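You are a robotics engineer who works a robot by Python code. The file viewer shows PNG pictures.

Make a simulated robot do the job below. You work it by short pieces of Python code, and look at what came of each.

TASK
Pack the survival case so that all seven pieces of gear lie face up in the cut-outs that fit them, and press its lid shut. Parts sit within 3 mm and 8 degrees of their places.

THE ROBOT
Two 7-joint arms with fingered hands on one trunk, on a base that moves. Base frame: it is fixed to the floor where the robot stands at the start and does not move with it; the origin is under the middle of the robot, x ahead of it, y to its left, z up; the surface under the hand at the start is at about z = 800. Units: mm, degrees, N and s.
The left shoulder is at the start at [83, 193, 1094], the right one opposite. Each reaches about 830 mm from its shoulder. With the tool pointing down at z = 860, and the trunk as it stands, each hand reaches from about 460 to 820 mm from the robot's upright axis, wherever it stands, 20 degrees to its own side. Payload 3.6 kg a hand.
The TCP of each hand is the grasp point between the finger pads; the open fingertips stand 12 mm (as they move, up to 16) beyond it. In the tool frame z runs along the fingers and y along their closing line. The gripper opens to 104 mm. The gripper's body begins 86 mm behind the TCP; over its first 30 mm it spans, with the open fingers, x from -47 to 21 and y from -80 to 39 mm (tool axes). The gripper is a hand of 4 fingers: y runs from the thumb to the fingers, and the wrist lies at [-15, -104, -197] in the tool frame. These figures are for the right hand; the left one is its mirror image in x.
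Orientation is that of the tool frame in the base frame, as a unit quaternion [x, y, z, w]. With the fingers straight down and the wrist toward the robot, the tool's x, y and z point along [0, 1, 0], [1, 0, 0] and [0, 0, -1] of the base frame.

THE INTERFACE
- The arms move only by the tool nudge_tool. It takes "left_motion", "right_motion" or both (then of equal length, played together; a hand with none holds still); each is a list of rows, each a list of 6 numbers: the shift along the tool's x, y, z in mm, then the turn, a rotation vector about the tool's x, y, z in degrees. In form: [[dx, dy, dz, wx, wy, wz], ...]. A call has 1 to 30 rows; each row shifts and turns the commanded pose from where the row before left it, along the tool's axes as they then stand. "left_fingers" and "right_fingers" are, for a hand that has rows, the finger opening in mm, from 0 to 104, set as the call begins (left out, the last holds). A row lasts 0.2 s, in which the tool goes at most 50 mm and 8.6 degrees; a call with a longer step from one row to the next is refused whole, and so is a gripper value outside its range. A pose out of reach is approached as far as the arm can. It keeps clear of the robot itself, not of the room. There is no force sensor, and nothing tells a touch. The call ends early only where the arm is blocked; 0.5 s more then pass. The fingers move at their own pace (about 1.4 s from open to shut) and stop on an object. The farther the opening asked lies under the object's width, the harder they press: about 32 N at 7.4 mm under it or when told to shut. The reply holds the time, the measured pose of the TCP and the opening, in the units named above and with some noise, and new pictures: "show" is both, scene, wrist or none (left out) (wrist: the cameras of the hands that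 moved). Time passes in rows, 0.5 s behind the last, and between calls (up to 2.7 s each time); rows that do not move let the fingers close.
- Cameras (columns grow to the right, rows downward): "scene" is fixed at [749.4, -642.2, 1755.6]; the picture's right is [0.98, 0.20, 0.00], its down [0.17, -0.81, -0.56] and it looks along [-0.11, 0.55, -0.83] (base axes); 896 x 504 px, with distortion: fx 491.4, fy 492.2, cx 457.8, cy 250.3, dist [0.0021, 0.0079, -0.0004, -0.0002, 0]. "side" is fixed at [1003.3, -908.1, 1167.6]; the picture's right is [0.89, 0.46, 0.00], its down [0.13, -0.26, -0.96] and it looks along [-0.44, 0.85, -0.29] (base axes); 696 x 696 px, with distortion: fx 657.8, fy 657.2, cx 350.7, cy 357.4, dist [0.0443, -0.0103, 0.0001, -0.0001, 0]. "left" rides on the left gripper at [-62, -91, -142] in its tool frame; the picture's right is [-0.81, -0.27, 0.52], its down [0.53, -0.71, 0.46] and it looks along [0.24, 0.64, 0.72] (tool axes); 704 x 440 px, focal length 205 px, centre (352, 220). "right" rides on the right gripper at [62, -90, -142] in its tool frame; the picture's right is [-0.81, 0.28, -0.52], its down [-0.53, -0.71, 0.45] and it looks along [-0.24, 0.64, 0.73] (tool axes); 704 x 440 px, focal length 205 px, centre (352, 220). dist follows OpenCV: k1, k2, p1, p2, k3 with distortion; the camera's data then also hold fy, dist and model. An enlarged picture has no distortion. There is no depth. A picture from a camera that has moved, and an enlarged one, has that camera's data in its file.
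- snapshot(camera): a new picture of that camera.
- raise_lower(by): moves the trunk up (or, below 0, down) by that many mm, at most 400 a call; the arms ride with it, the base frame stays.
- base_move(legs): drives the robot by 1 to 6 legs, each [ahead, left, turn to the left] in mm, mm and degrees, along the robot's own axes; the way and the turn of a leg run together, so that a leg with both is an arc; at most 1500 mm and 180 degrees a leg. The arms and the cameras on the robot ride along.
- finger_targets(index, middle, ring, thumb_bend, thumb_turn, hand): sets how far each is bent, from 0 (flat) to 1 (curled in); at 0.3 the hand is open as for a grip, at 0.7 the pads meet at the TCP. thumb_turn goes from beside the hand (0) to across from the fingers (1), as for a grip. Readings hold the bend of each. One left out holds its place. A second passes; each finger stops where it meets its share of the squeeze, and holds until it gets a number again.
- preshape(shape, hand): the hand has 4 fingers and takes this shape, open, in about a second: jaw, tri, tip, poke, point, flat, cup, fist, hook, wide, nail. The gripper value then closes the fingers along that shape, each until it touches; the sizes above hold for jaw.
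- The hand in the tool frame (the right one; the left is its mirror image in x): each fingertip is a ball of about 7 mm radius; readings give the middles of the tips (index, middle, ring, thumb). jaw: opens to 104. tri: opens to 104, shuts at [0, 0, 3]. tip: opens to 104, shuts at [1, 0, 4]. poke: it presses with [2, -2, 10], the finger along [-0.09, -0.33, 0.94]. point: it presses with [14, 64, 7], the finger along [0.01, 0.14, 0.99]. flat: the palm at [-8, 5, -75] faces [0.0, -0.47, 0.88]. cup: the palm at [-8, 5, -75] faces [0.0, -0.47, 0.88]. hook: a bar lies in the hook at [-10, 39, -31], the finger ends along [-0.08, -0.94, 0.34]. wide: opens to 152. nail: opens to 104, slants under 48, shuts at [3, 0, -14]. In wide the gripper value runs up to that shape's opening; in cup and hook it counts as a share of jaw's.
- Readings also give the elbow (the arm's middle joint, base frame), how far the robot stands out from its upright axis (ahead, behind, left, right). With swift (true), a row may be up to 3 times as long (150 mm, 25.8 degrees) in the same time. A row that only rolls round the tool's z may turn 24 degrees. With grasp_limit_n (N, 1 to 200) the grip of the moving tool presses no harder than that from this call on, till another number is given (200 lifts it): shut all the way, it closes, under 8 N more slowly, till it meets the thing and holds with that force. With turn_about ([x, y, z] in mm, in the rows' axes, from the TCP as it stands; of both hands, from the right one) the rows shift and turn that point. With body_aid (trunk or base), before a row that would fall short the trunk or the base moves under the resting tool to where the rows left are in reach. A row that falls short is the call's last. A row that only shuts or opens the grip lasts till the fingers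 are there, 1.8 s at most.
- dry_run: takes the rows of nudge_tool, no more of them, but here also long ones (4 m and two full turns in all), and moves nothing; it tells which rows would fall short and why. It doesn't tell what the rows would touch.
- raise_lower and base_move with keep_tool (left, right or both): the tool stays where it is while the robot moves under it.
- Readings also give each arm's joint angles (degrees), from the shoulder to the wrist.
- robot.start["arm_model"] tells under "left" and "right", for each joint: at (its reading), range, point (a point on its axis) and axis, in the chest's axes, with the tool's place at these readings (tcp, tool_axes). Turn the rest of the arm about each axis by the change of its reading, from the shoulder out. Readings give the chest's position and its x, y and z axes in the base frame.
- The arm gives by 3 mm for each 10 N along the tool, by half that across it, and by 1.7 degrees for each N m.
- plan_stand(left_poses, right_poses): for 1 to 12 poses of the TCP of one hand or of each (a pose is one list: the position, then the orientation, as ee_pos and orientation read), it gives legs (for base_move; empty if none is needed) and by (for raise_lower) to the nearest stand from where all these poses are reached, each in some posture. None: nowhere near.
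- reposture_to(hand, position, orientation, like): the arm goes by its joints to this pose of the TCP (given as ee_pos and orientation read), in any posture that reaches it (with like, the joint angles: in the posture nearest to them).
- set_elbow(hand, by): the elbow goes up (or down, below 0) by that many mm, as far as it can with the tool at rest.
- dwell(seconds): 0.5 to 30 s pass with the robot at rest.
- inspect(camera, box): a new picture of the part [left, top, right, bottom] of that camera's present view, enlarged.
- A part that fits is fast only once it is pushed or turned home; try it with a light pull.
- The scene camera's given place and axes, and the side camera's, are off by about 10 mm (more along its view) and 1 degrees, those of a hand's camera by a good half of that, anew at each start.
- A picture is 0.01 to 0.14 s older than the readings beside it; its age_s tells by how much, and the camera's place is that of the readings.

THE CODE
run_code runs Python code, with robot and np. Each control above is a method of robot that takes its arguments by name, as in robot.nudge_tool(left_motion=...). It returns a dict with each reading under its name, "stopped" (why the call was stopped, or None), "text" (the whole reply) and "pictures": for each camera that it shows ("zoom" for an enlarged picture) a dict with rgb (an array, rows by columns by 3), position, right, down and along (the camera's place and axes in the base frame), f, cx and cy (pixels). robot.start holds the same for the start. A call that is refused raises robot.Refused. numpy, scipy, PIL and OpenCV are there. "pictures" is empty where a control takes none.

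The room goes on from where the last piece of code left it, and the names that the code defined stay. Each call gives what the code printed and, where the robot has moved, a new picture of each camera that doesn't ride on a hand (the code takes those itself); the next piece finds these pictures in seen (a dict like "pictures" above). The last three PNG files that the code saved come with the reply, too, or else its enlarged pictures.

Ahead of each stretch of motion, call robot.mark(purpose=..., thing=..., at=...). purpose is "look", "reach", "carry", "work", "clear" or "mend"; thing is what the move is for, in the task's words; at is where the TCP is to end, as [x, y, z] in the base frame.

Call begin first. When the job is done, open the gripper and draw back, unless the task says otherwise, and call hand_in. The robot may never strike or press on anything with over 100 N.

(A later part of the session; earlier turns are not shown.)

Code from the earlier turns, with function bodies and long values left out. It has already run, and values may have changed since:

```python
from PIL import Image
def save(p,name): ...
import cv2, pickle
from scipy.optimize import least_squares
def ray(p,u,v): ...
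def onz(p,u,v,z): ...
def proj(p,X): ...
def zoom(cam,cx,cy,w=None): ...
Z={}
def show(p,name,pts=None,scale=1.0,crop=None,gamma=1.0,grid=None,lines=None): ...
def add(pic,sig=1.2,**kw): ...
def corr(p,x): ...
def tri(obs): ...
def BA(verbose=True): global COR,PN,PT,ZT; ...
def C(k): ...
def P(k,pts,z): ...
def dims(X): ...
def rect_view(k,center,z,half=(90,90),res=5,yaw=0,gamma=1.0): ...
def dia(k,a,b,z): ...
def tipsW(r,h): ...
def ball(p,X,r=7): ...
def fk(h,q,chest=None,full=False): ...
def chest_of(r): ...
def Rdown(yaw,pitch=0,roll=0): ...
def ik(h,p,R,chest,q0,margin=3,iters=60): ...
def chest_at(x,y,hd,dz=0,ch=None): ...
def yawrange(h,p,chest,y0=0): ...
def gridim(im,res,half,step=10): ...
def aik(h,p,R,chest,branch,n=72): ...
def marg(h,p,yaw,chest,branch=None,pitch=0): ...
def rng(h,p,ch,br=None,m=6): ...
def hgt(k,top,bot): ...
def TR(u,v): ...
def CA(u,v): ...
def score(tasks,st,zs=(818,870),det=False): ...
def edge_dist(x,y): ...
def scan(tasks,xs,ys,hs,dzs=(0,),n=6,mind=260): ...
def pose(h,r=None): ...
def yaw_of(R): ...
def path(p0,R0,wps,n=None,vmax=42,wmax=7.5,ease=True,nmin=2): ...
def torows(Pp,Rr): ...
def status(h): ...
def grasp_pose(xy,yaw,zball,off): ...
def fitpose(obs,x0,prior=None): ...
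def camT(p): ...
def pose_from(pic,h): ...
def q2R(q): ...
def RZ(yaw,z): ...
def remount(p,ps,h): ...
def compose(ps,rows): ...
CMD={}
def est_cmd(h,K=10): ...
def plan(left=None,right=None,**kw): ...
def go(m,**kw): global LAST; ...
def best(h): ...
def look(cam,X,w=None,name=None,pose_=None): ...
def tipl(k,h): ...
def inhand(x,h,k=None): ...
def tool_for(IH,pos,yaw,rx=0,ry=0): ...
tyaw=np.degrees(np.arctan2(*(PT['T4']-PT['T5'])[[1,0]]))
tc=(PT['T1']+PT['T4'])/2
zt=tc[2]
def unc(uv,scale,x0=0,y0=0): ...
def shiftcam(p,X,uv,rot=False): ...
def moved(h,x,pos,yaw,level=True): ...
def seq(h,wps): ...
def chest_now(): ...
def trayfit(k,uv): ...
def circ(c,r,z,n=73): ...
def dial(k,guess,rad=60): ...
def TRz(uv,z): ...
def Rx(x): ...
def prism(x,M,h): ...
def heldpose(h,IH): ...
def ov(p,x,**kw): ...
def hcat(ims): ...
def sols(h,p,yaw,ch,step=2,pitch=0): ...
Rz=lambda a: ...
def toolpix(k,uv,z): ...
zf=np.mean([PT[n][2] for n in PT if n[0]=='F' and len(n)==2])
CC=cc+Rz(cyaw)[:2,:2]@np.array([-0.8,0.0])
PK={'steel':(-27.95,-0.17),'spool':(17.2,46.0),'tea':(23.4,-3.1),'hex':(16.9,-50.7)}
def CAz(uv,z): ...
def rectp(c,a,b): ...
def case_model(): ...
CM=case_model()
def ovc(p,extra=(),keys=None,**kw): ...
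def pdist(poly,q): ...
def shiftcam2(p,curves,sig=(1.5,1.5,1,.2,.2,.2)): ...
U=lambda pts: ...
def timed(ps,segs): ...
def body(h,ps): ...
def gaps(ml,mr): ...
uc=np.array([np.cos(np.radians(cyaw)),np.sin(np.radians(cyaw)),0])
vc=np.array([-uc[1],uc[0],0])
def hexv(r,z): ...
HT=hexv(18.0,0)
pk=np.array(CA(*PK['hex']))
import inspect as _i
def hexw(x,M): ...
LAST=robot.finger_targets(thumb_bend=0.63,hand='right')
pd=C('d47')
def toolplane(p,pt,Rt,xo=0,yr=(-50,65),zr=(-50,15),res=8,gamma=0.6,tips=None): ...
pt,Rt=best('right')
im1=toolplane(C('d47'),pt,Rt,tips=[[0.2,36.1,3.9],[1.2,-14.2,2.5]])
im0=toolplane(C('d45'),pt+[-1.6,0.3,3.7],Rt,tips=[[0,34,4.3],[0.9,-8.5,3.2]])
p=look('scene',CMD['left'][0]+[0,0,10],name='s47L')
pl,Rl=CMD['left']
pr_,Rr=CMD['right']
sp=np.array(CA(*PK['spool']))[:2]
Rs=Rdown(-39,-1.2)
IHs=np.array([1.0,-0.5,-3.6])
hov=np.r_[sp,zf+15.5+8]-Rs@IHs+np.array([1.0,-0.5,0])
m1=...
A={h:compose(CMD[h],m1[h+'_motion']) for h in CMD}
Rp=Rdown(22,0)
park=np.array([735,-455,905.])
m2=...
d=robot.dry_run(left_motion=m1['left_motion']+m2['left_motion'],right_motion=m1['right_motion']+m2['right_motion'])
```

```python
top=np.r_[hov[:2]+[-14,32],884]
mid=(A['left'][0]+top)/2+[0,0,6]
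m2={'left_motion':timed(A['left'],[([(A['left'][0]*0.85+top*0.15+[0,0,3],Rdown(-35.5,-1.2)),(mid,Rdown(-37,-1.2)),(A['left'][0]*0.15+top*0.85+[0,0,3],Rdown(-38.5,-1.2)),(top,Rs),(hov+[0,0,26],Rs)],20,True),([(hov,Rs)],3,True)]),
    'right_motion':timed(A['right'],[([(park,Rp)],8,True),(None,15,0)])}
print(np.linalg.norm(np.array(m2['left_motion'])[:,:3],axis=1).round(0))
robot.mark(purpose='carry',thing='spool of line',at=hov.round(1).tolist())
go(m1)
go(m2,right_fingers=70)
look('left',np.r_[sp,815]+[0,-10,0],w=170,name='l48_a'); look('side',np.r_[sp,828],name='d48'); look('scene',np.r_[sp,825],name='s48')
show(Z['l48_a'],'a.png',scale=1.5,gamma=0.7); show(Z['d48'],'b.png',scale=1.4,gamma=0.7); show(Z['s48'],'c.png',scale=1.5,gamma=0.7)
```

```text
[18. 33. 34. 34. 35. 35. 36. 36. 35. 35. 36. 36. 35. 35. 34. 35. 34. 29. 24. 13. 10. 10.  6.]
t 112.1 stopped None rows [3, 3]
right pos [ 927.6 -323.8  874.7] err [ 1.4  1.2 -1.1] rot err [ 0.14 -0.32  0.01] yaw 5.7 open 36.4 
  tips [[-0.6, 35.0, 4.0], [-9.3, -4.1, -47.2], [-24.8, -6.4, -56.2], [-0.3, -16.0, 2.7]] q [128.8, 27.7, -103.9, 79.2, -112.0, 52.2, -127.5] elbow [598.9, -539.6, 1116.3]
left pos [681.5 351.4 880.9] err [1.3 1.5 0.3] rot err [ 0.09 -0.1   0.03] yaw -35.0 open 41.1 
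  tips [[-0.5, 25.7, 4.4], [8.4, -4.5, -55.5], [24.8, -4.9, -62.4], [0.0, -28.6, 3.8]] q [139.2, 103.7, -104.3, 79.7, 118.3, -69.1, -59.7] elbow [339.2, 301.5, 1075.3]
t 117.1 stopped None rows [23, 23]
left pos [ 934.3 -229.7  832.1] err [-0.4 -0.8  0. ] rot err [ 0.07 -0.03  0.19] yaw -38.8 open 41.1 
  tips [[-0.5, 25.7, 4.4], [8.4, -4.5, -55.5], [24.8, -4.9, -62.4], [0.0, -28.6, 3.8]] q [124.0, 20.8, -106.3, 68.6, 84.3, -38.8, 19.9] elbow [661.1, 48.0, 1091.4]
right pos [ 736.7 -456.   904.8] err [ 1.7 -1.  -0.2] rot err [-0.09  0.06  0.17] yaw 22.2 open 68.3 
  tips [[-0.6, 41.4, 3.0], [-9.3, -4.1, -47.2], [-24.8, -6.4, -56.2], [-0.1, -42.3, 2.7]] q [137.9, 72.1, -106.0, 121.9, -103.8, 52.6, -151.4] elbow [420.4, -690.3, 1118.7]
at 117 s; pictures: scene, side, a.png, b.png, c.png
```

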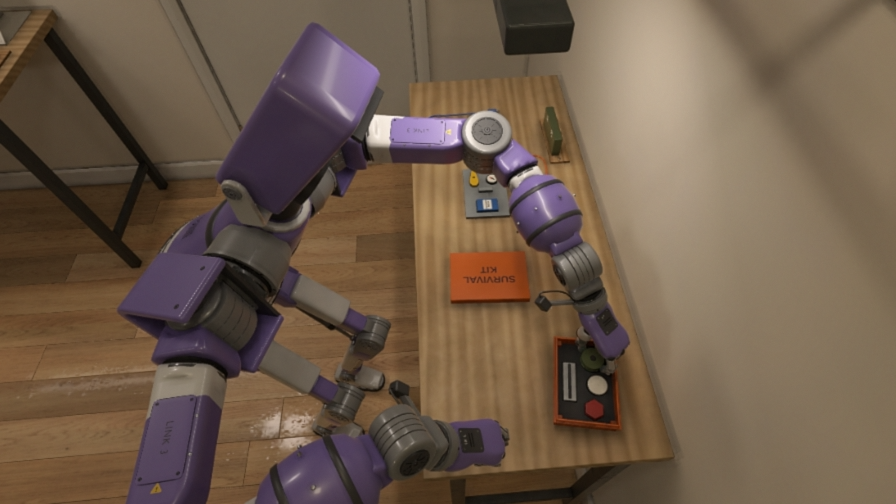

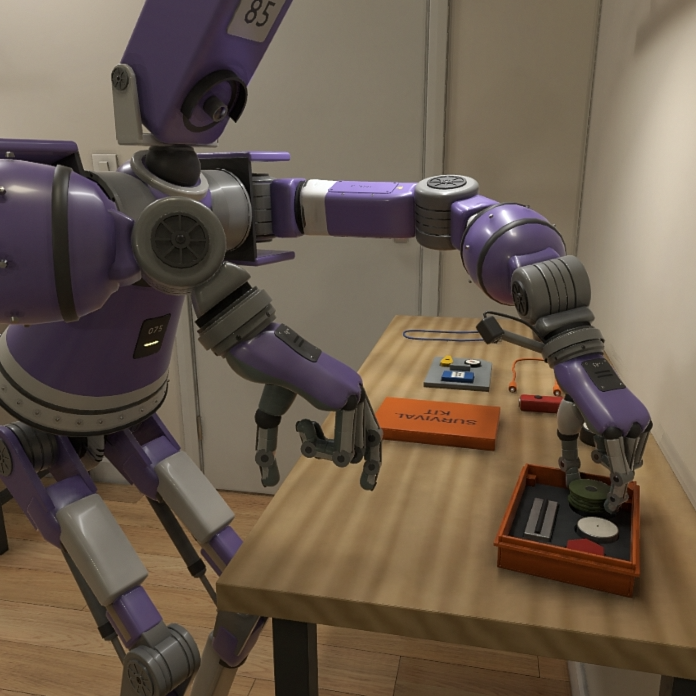

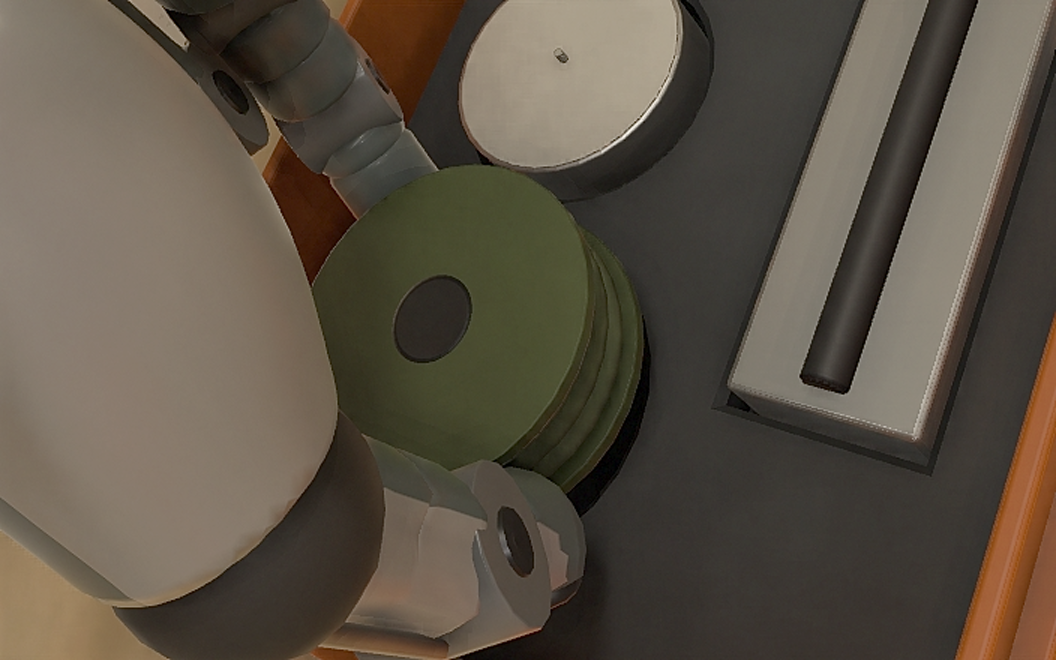

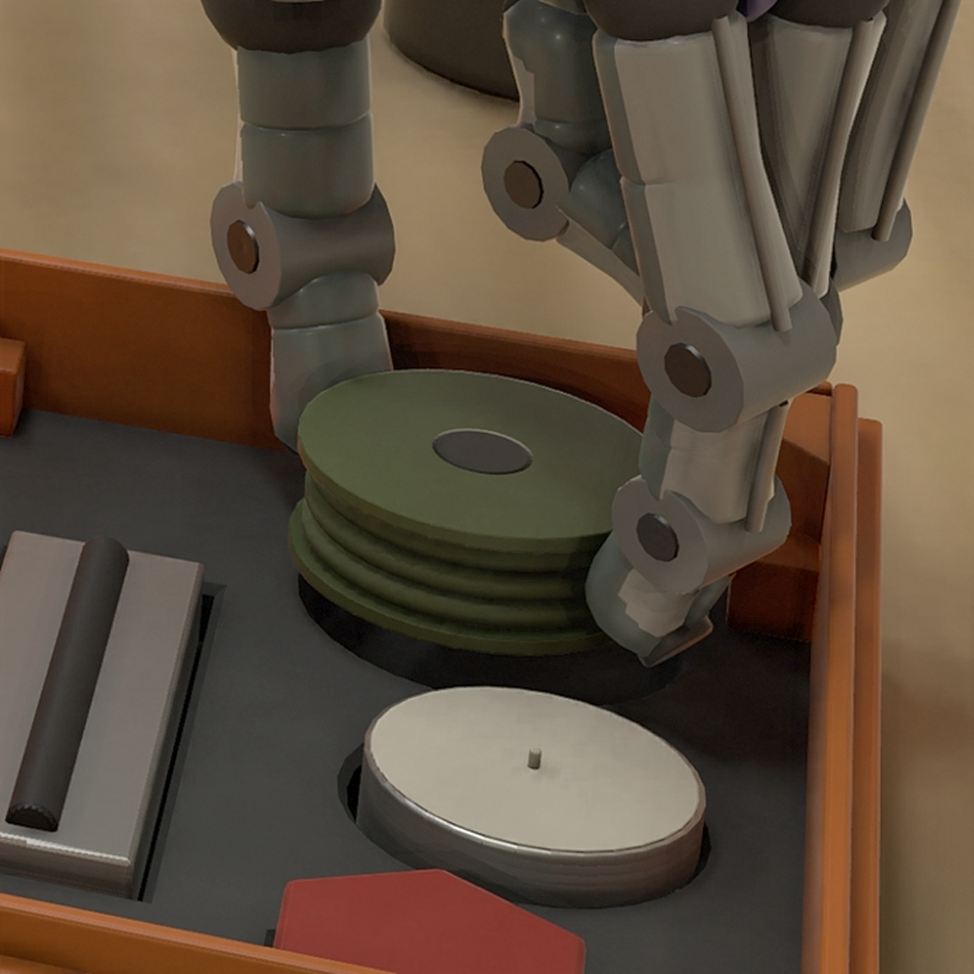

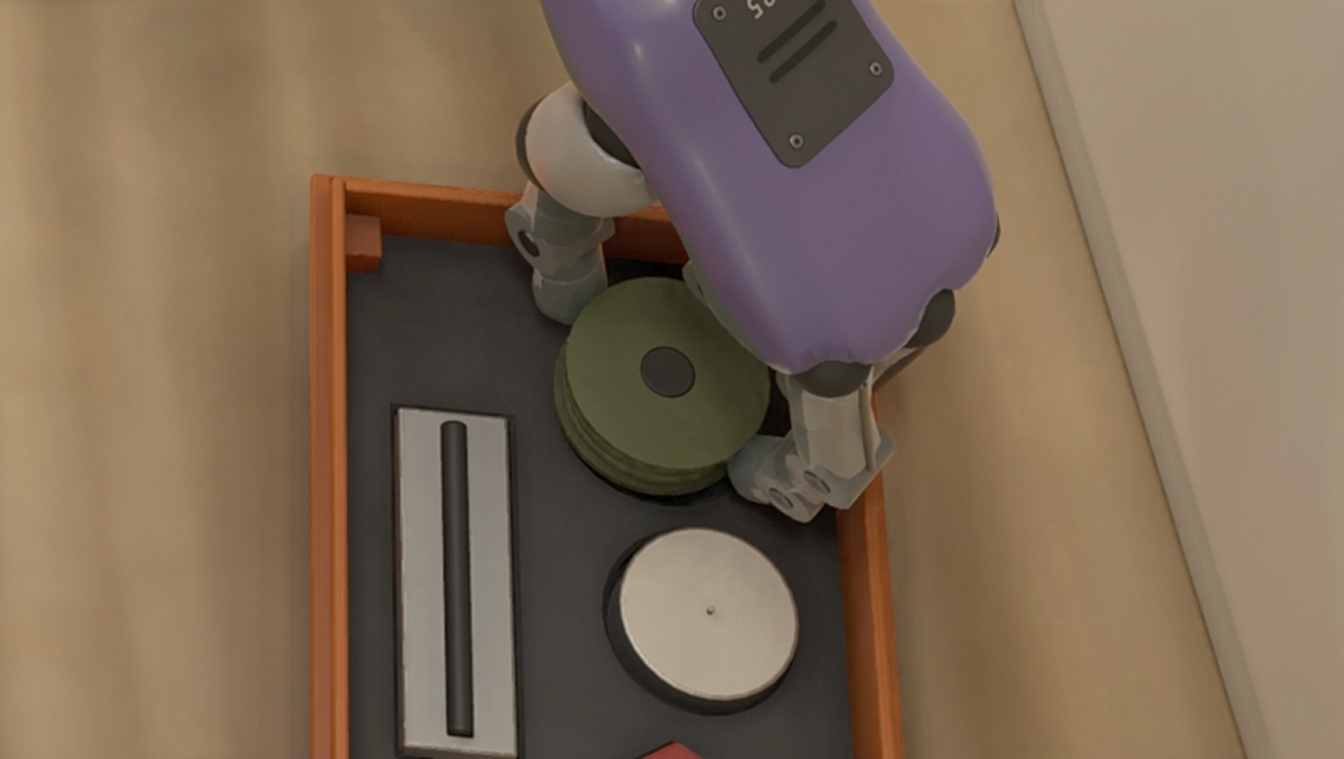

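```python
pl_=shiftcam(C('l48_a'),[np.r_[CM['steel'][0]],np.r_[CM['steel'][1]]],U([(932,475),(711,407)]))
ob=[(C('d48'),[[0,0,0]],unc([(481.5,451.5)],1.4)),(C('s48'),[[0,0,0]],U([(667,371.5)]))]
x=fitpose(ob,np.r_[sp,835.7,0,0,0],prior=[9,9,9,1,1,1]); print(x[:2]-sp)
x=fitpose(ob+[(pl_,[[0,0,0]],U([(432.5,318.5)]))],np.r_[sp,835.7,0,0,0],prior=[9,9,9,1,1,1]); print(x[:2]-sp)
th=np.linspace(0,2*np.pi,73); ring=lambda c,r:np.c_[c[0]+r*np.cos(th),c[1]+r*np.sin(th),np.full_like(th,c[2])]
ex=[ring(x,22),ring(x-[0,0,15.5,0,0,0],22),ring(x,6)]
Image.fromarray(ovc(C('d48'),ex,scale=1.4,gamma=0.6)).save('a.png')
Image.fromarray(ovc(C('s48'),ex,scale=2.4,crop=(180,90,620,500),gamma=0.6)).save('b.png')
Image.fromarray(ovc(pl_,ex,scale=1.5,gamma=0.6)).save('c.png')
print(inhand(x,'left'))
```

```text
cam shift [ 1.92  0.59 -0.45 -0.05  0.13 -0.02] res 0.45
fit [ 931.43 -229.78  834.7     0.      0.      0.  ] sd [0.15 0.43 0.31 1.   1.   1.  ] maxres 0.28
[-2.45100505 -2.51805555]
fit [ 931.52 -229.85  834.86    0.      0.      0.  ] sd [0.13 0.16 0.17 1.   1.   1.  ] maxres 1.02
[-2.3566013  -2.59444392]
(array([-2.28413992, -1.90227289, -2.79965756]), array([[ 0.6281186 ,  0.77811734,  0.00065059],
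       [ 0.77794169, -0.62799415,  0.02073816],
       [ 0.01654529, -0.0125199 , -0.99978473]]))
at 117 s; pictures: a.png, b.png, c.png
```

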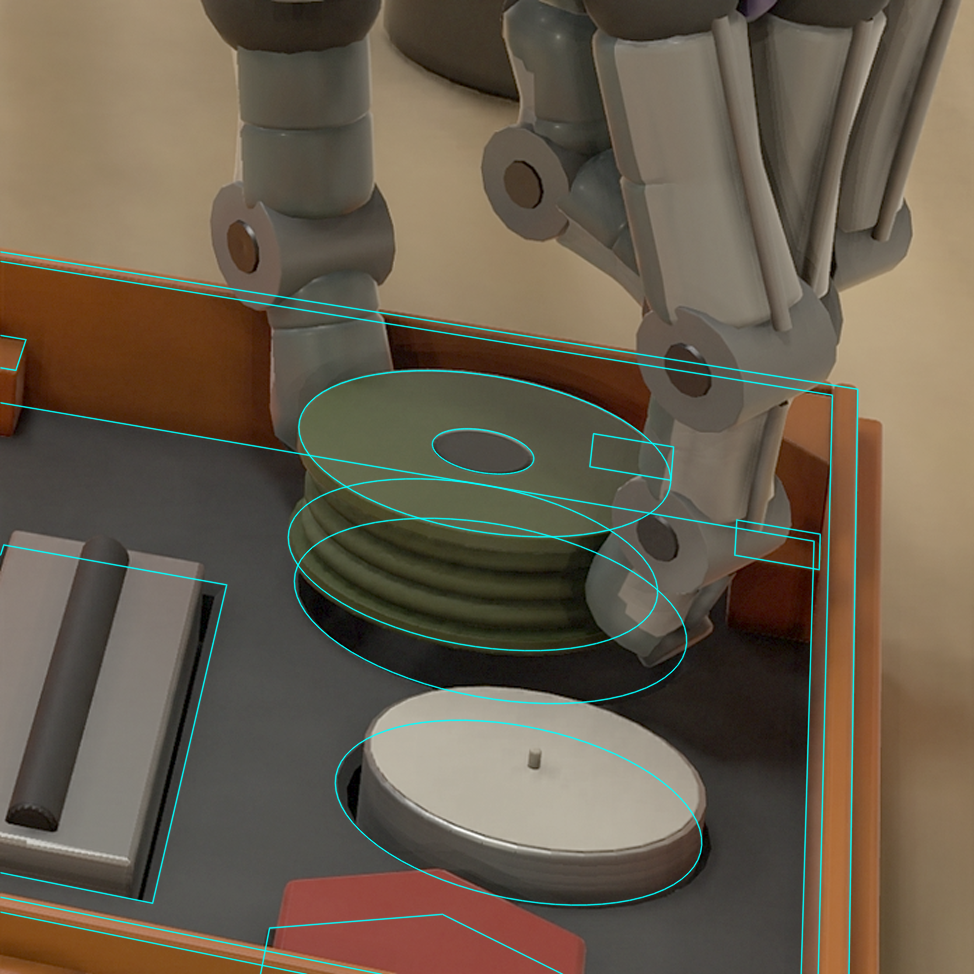

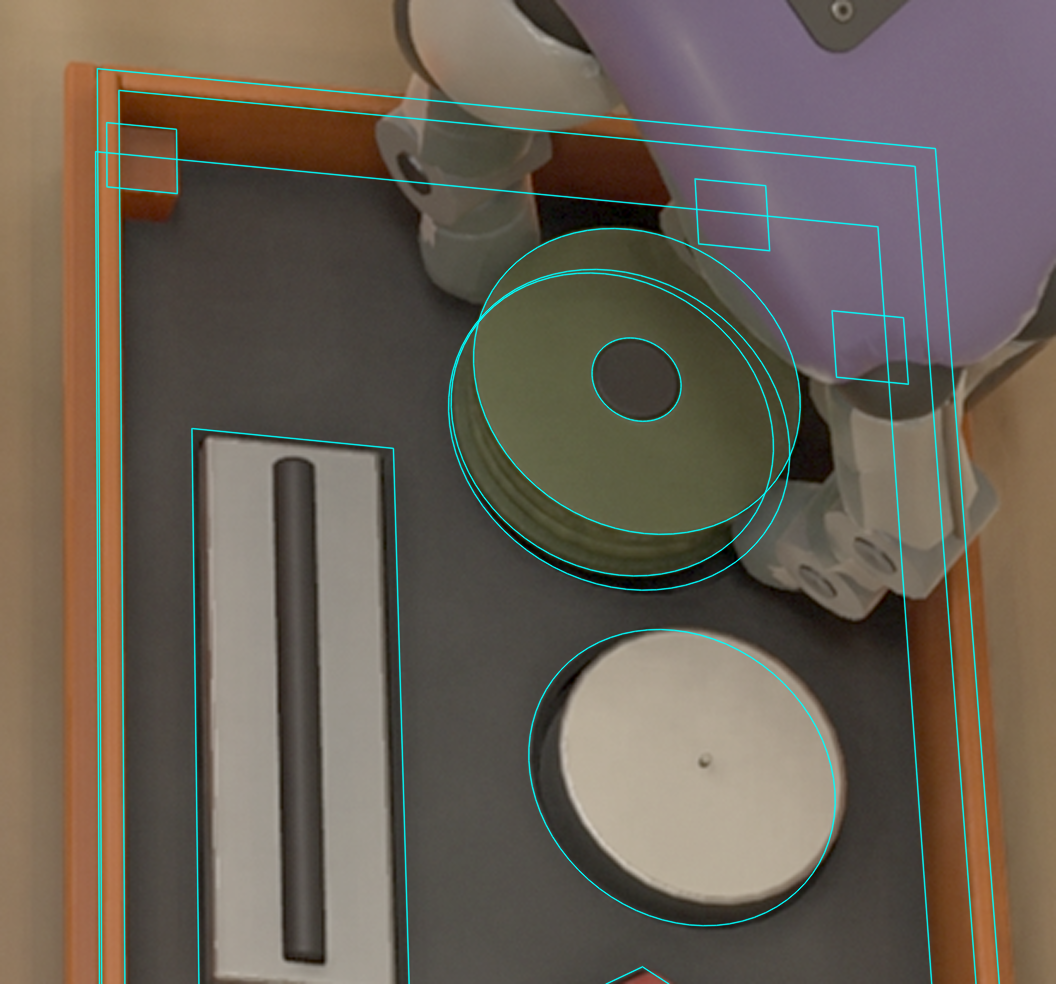

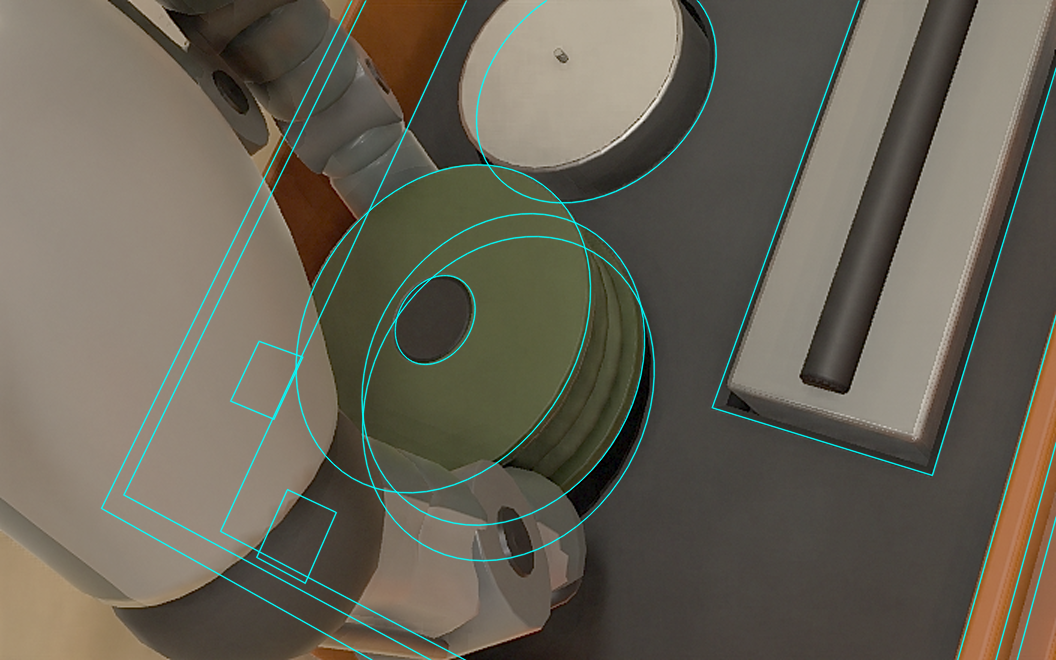

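```python
def cuv(X): X=np.atleast_2d(X); d=X[:,:2]-np.array(CC)[:2]; return np.c_[d@np.array(uc)[:2],d@np.array(vc)[:2],X[:,2]]
Tj=tri([(C('d48'),*unc((242,247),1.4)),(C('s48'),*U((528,240))),(pl_,*U((518,541)))])
Ij=tri([(C('d48'),*unc((656,537),1.4)),(C('s48'),*U((779,497))),(pl_,*U((379,74)))])
dxy=np.r_[sp-x[:2],0]
Rt=CMD['left'][1]
for n,J,w,r in(('thumb',Tj,18,8.3),('index',Ij,15.5,7)):
    print(n,J.round(1),'tool',(Rt.T@(J-x[:3])).round(1))
    for s in(0.5,w):
        c=J+dxy+Rt[:,0]*s
        print('  ',cuv([c,c+Rt[:,1]*r,c-Rt[:,1]*r]).round(1).tolist())
```

```text
thumb [ 897.8 -211.1  847.8] tool [ -6.7 -37.7 -13.7]
   [[-14.4, 67.9, 847.8], [-8.5, 62.2, 848.0], [-20.4, 73.7, 847.6]]
   [[-2.3, 80.5, 847.8], [3.7, 74.8, 848.0], [-8.3, 86.3, 847.6]]
index [ 954.7 -257.3  842.1] tool [-6.7 35.4 -6.5]
   [[38.2, 17.0, 842.1], [43.3, 12.2, 842.2], [33.2, 21.9, 841.9]]
   [[48.7, 27.8, 842.1], [53.7, 23.0, 842.2], [43.6, 32.7, 841.9]]
at 117 s; pictures: none, as the robot has not moved
```

```python
p,R=CMD['left']; d=np.r_[sp-x[:2],0]
tgt=p+d+[0,0,-6.0]
robot.mark(purpose='carry',thing='spool of line',at=tgt.round(1).tolist())
go(seq('left',[(p+d+[0,0,-2.5],R),(tgt,R)]))
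look('left',np.r_[sp,815]+[0,-10,0],w=170,name='l49_a'); look('side',np.r_[sp,828],name='d49'); look('scene',np.r_[sp,825],name='s49')
xe=np.r_[sp,x[2]-6,0,0,0]
ex=[ring(xe,22),ring(xe-[0,0,15.5,0,0,0],22),ring(xe,6)]
Image.fromarray(ovc(C('d49'),ex,keys=['spool'],scale=1.4,gamma=0.6)).save('a.png')
Image.fromarray(ovc(C('s49'),ex,keys=['spool'],scale=2.4,crop=(180,90,620,500),gamma=0.6)).save('b.png')
show(Z['l49_a'],'c.png',scale=1.5,gamma=0.6);
```

```text
t 118.0 stopped None rows [2]
left pos [ 938.  -225.5  824.2] err [ 1.   0.8 -1.9] rot err [ 0.07 -0.03  0.19] yaw -38.8 open 41.1 
  tips [[-0.5, 25.7, 4.4], [8.4, -4.5, -55.5], [24.8, -4.9, -62.4], [0.0, -28.6, 3.8]] q [123.2, 20.7, -106.0, 67.5, 84.6, -38.4, 18.6] elbow [661.9, 52.1, 1087.9]
at 118 s; pictures: scene, side, a.png, b.png, c.png
```

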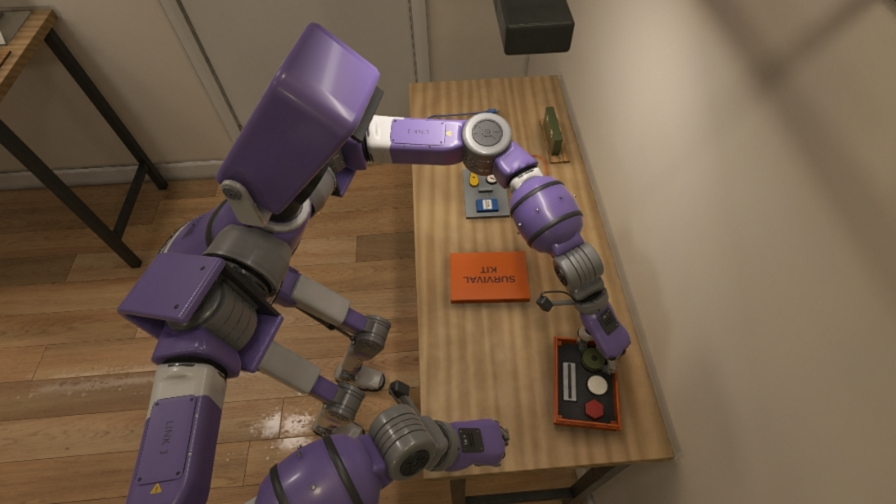

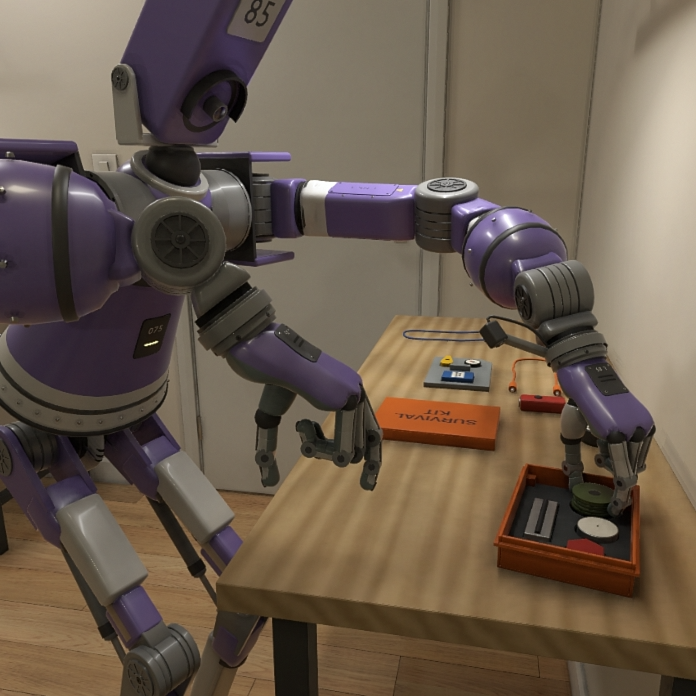

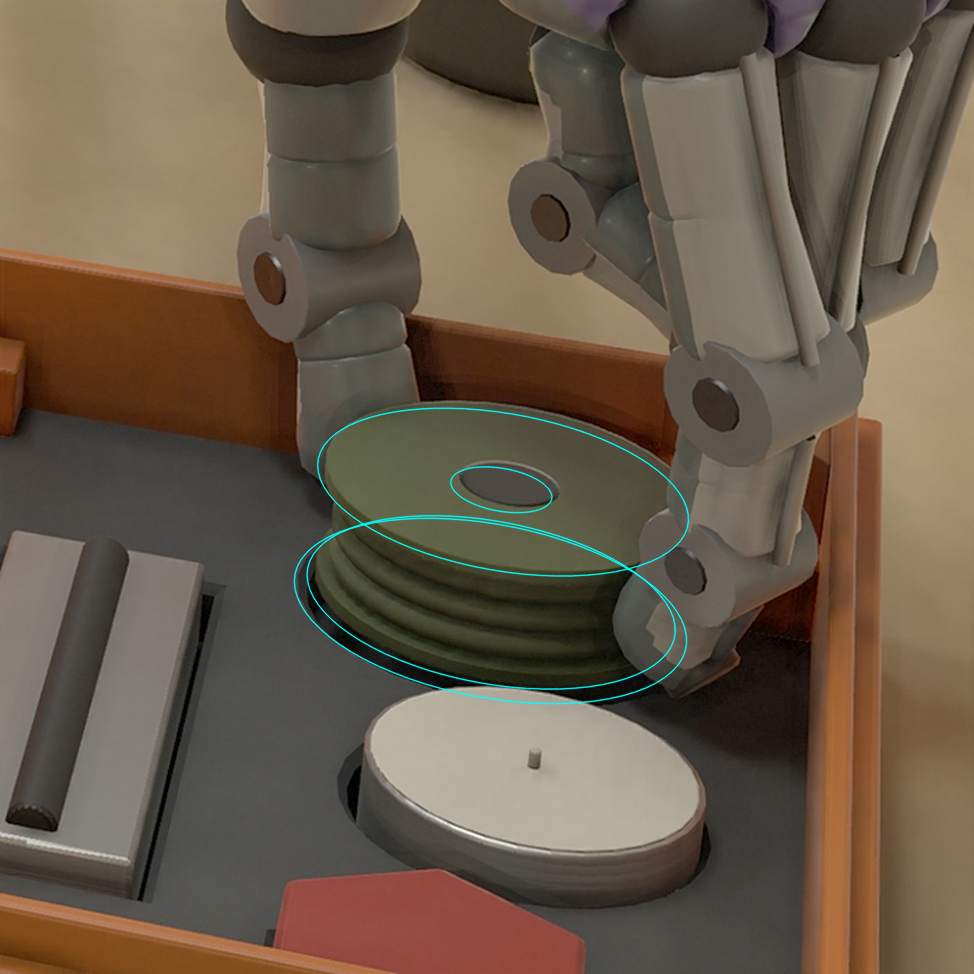

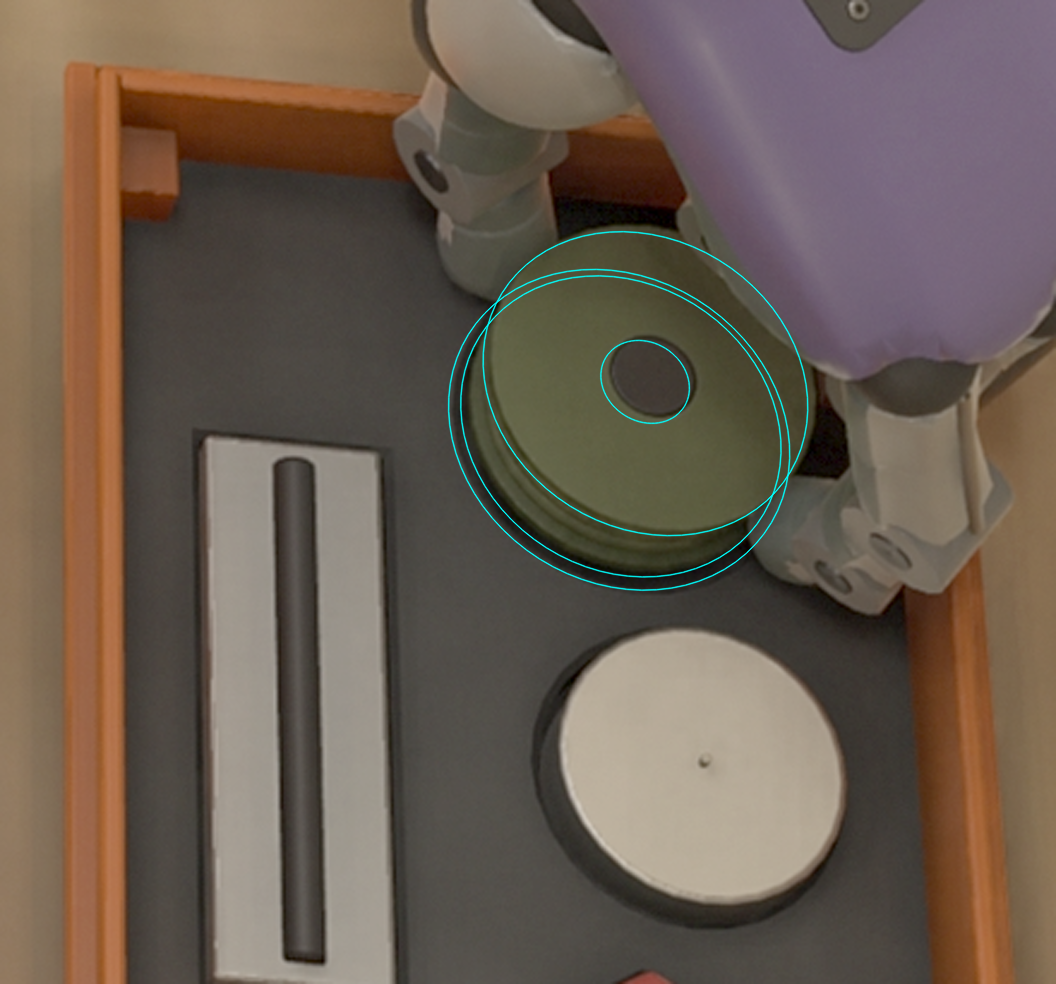

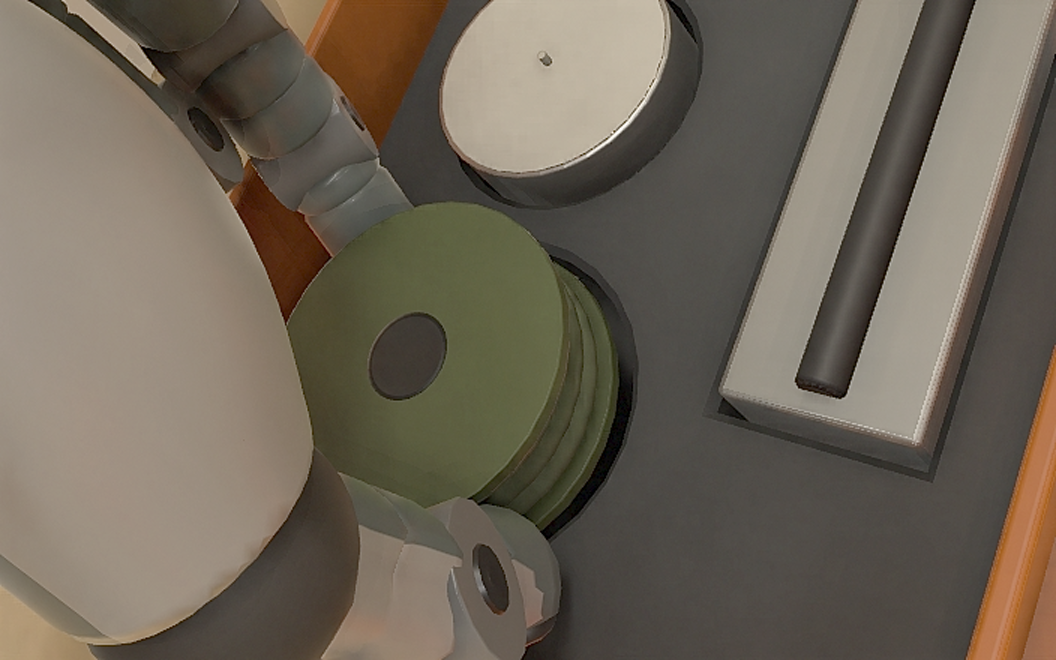

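```python
pl_=shiftcam(C('l49_a'),[np.r_[CM['steel'][0]],np.r_[CM['steel'][1]]],U([(933,481),(703,416)]))
ob=[(C('d49'),[[0,0,0]],unc([(509,484)],1.4)),(C('s49'),[[0,0,0]],unc([(653,376)],2.4,180,90)),(pl_,[[0,0,0]],U([(408,356)]))]
x=fitpose(ob,np.r_[sp,829,0,0,0],prior=[9,9,9,1,1,1]); print(x[:2]-sp)
# pocket's own edge in the hand camera
E=np.array([onz(pl_,*q,zf) for q in U([(545,243),(590,262),(620,300),(636,360),(632,420),(608,478),(575,520)])])
s=least_squares(lambda c:np.linalg.norm(E[:,:2]-c[:2],axis=1)-c[2],[*sp,23.5]); print(s.x,s.x[:2]-sp,s.fun.round(2))
print(np.linalg.norm(CM['spool'][0,:2]-sp))
```

```text
cam shift [ 1.38 -0.04 -1.04  0.01  0.09  0.  ] res 0.52
fit [ 934.72 -226.57  829.42    0.      0.      0.  ] sd [0.13 0.16 0.17 1.   1.   1.  ] maxres 0.46
[0.83965627 0.6881802 ]
[ 934.97729361 -227.45047529   23.77538936] [ 1.10036215 -0.19210489] [-0.15  0.24  0.03 -0.17  0.    0.03  0.02]
23.450000000000045
at 118 s; pictures: none, as the robot has not moved
```

```python
p,R=CMD['left']
go(seq('left',[(p+[-0.5,-0.7,-0.9],R)]))
robot.mark(purpose='clear',thing='spool of line',at=(p+[0,0,50]).round(1).tolist())
go({'left_motion':[[0.]*6]*2},left_fingers=48)
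look('left',np.r_[sp,815]+[0,-10,0],w=170,name='l50_a'); look('side',np.r_[sp,828],name='d50'); look('scene',np.r_[sp,825],name='s50')
xe=np.r_[sp,zf-7.7+15.5,0,0,0]
ex=[ring(xe,22),ring(xe,6)]
Image.fromarray(ovc(C('d50'),ex,keys=['spool'],scale=1.4,gamma=0.6)).save('a.png')
Image.fromarray(ovc(C('s50'),ex,keys=['spool'],scale=2.4,crop=(180,90,620,500),gamma=0.6)).save('b.png')
show(Z['l50_a'],'c.png',scale=1.5,gamma=0.6);
```

```text
t 118.2 stopped None rows [1]
left pos [ 938.  -225.5  824.1] err [ 1.5  1.5 -1.1] rot err [ 0.07 -0.03  0.19] yaw -38.8 open 41.1 
  tips [[-0.5, 25.7, 4.4], [8.4, -4.5, -55.5], [24.8, -4.9, -62.4], [0.0, -28.6, 3.8]] q [123.2, 20.7, -106.0, 67.5, 84.6, -38.4, 18.6] elbow [661.9, 52.1, 1087.9]
t 119.4 stopped None rows [2]
left pos [ 938.  -225.7  824.3] err [ 1.5  1.3 -0.9] rot err [ 0.07 -0.03  0.19] yaw -38.8 open 46.1 
  tips [[0.7, 29.4, 4.0], [8.4, -4.5, -55.5], [24.8, -4.9, -62.4], [-0.9, -32.2, 2.6]] q [123.2, 20.7, -106.0, 67.5, 84.6, -38.5, 18.6] elbow [661.9, 52.1, 1087.9]
at 120 s; pictures: scene, side, a.png, b.png, c.png
```

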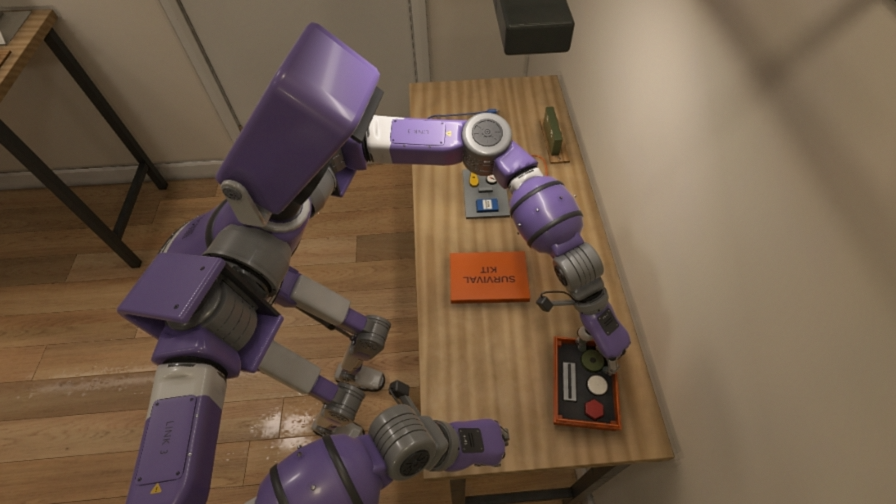

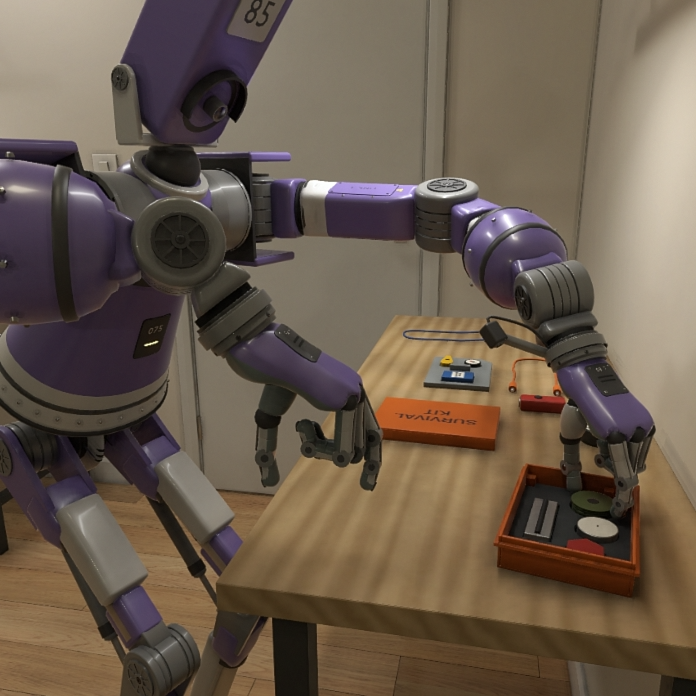

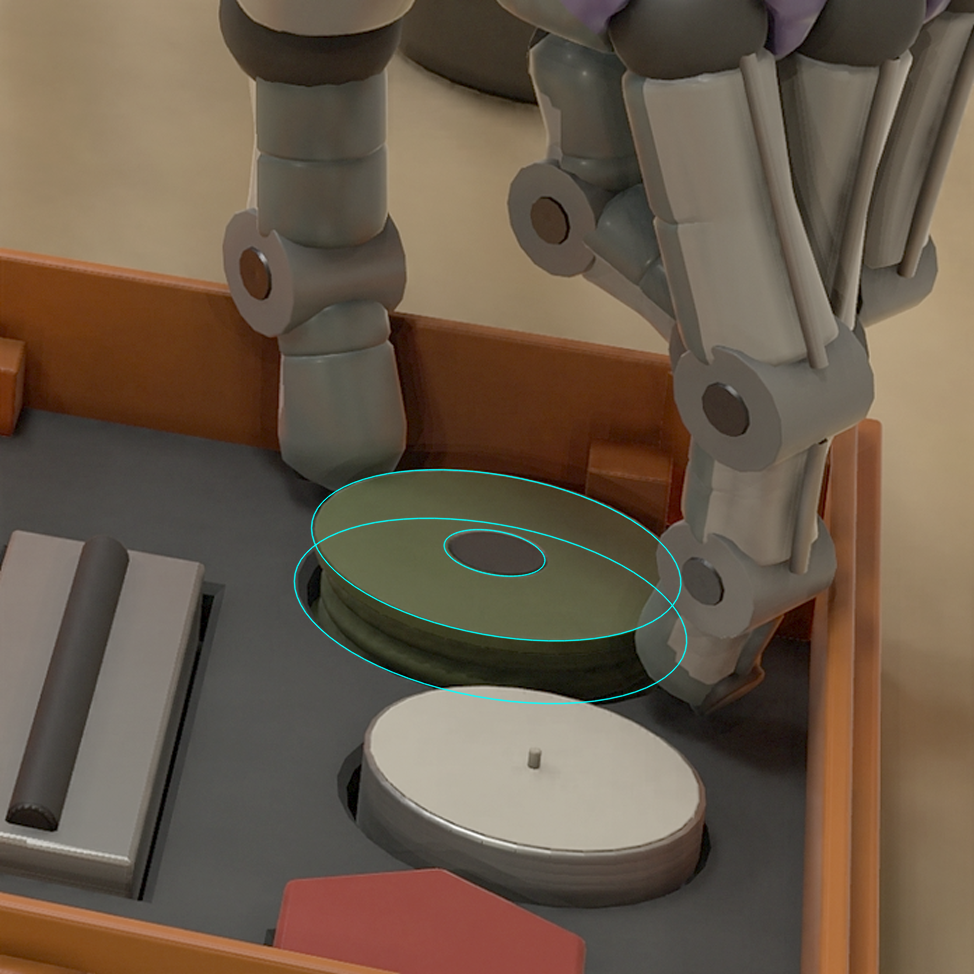

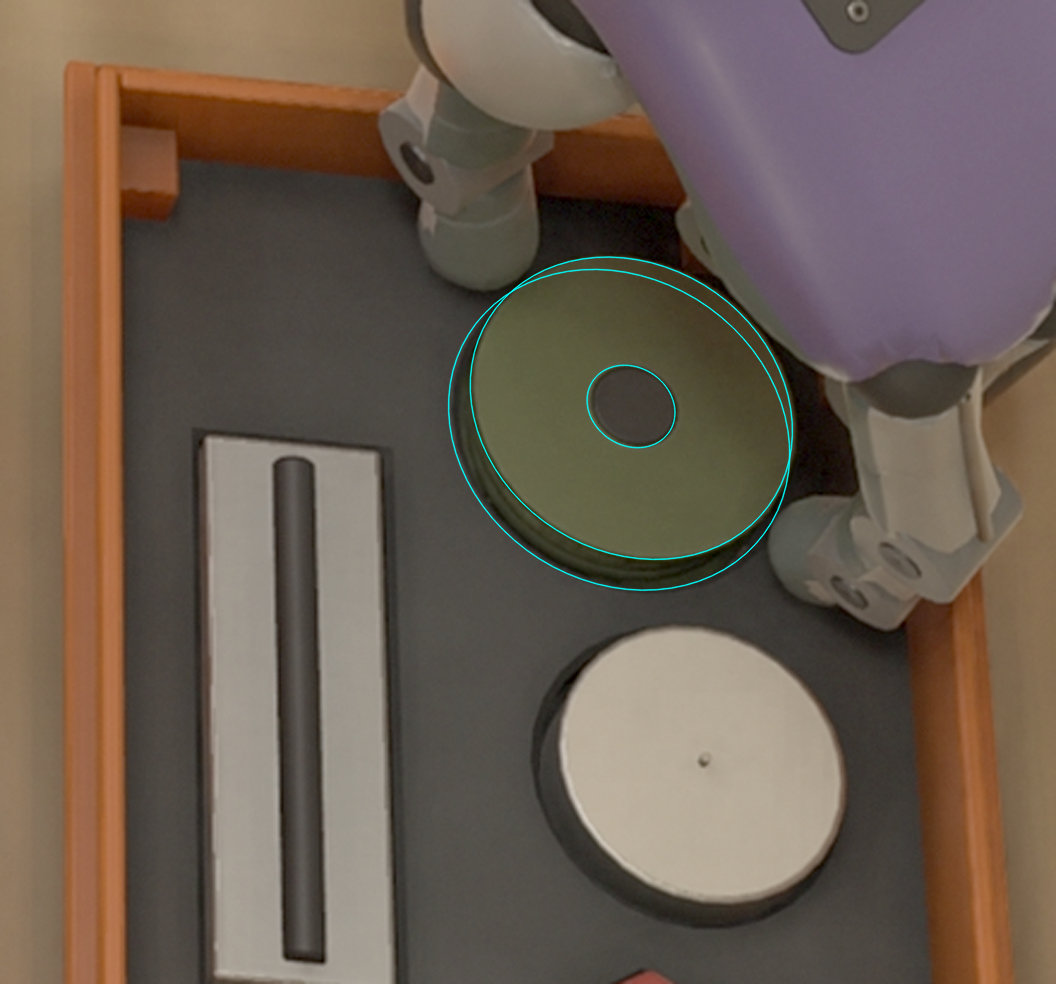

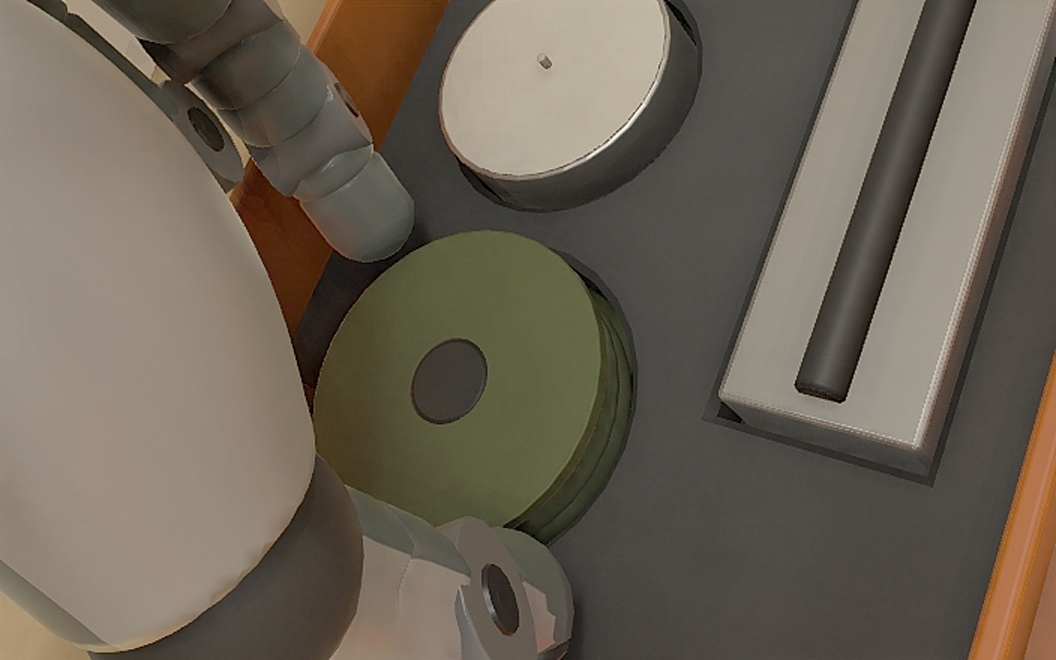

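```python
print([k for k in Z if k[0] in 'lr'])
print({k:np.round(v,1).tolist() for k,v in PT.items() if k[0] in 'THh'})
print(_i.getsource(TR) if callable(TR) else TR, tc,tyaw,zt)
look('side',[tc[0],tc[1],812],name='d50T'); look('scene',[tc[0],tc[1],812],name='s50T')
show(Z['d50T'],'a.png',scale=2.2,crop=(80,220,620,480),gamma=0.8); show(Z['s50T'],'b.png',scale=2.2,crop=(220,40,680,480),gamma=0.8);
```

```text
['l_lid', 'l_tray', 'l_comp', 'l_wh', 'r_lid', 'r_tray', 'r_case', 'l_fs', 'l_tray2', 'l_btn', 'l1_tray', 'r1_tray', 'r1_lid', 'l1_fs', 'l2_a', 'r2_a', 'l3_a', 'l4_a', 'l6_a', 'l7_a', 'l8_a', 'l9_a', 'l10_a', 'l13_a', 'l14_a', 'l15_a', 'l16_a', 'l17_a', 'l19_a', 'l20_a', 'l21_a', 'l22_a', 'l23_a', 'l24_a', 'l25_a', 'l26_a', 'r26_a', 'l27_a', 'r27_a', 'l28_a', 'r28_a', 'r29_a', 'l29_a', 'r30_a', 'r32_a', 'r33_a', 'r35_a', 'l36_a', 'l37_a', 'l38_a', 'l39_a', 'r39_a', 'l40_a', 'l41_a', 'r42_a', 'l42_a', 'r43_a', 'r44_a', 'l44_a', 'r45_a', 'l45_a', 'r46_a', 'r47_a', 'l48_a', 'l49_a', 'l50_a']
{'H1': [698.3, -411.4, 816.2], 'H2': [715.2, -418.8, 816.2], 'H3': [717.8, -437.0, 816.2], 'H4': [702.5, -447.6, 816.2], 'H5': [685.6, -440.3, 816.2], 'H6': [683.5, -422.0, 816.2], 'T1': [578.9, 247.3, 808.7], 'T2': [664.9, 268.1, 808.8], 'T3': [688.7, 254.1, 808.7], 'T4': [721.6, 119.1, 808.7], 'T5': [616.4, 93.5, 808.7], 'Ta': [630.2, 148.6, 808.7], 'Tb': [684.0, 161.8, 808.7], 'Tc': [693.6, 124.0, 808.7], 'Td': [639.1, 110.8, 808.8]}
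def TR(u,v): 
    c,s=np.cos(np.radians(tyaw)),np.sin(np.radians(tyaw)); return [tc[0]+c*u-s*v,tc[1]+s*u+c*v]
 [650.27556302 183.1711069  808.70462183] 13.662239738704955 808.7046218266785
at 120 s; pictures: a.png, b.png
```

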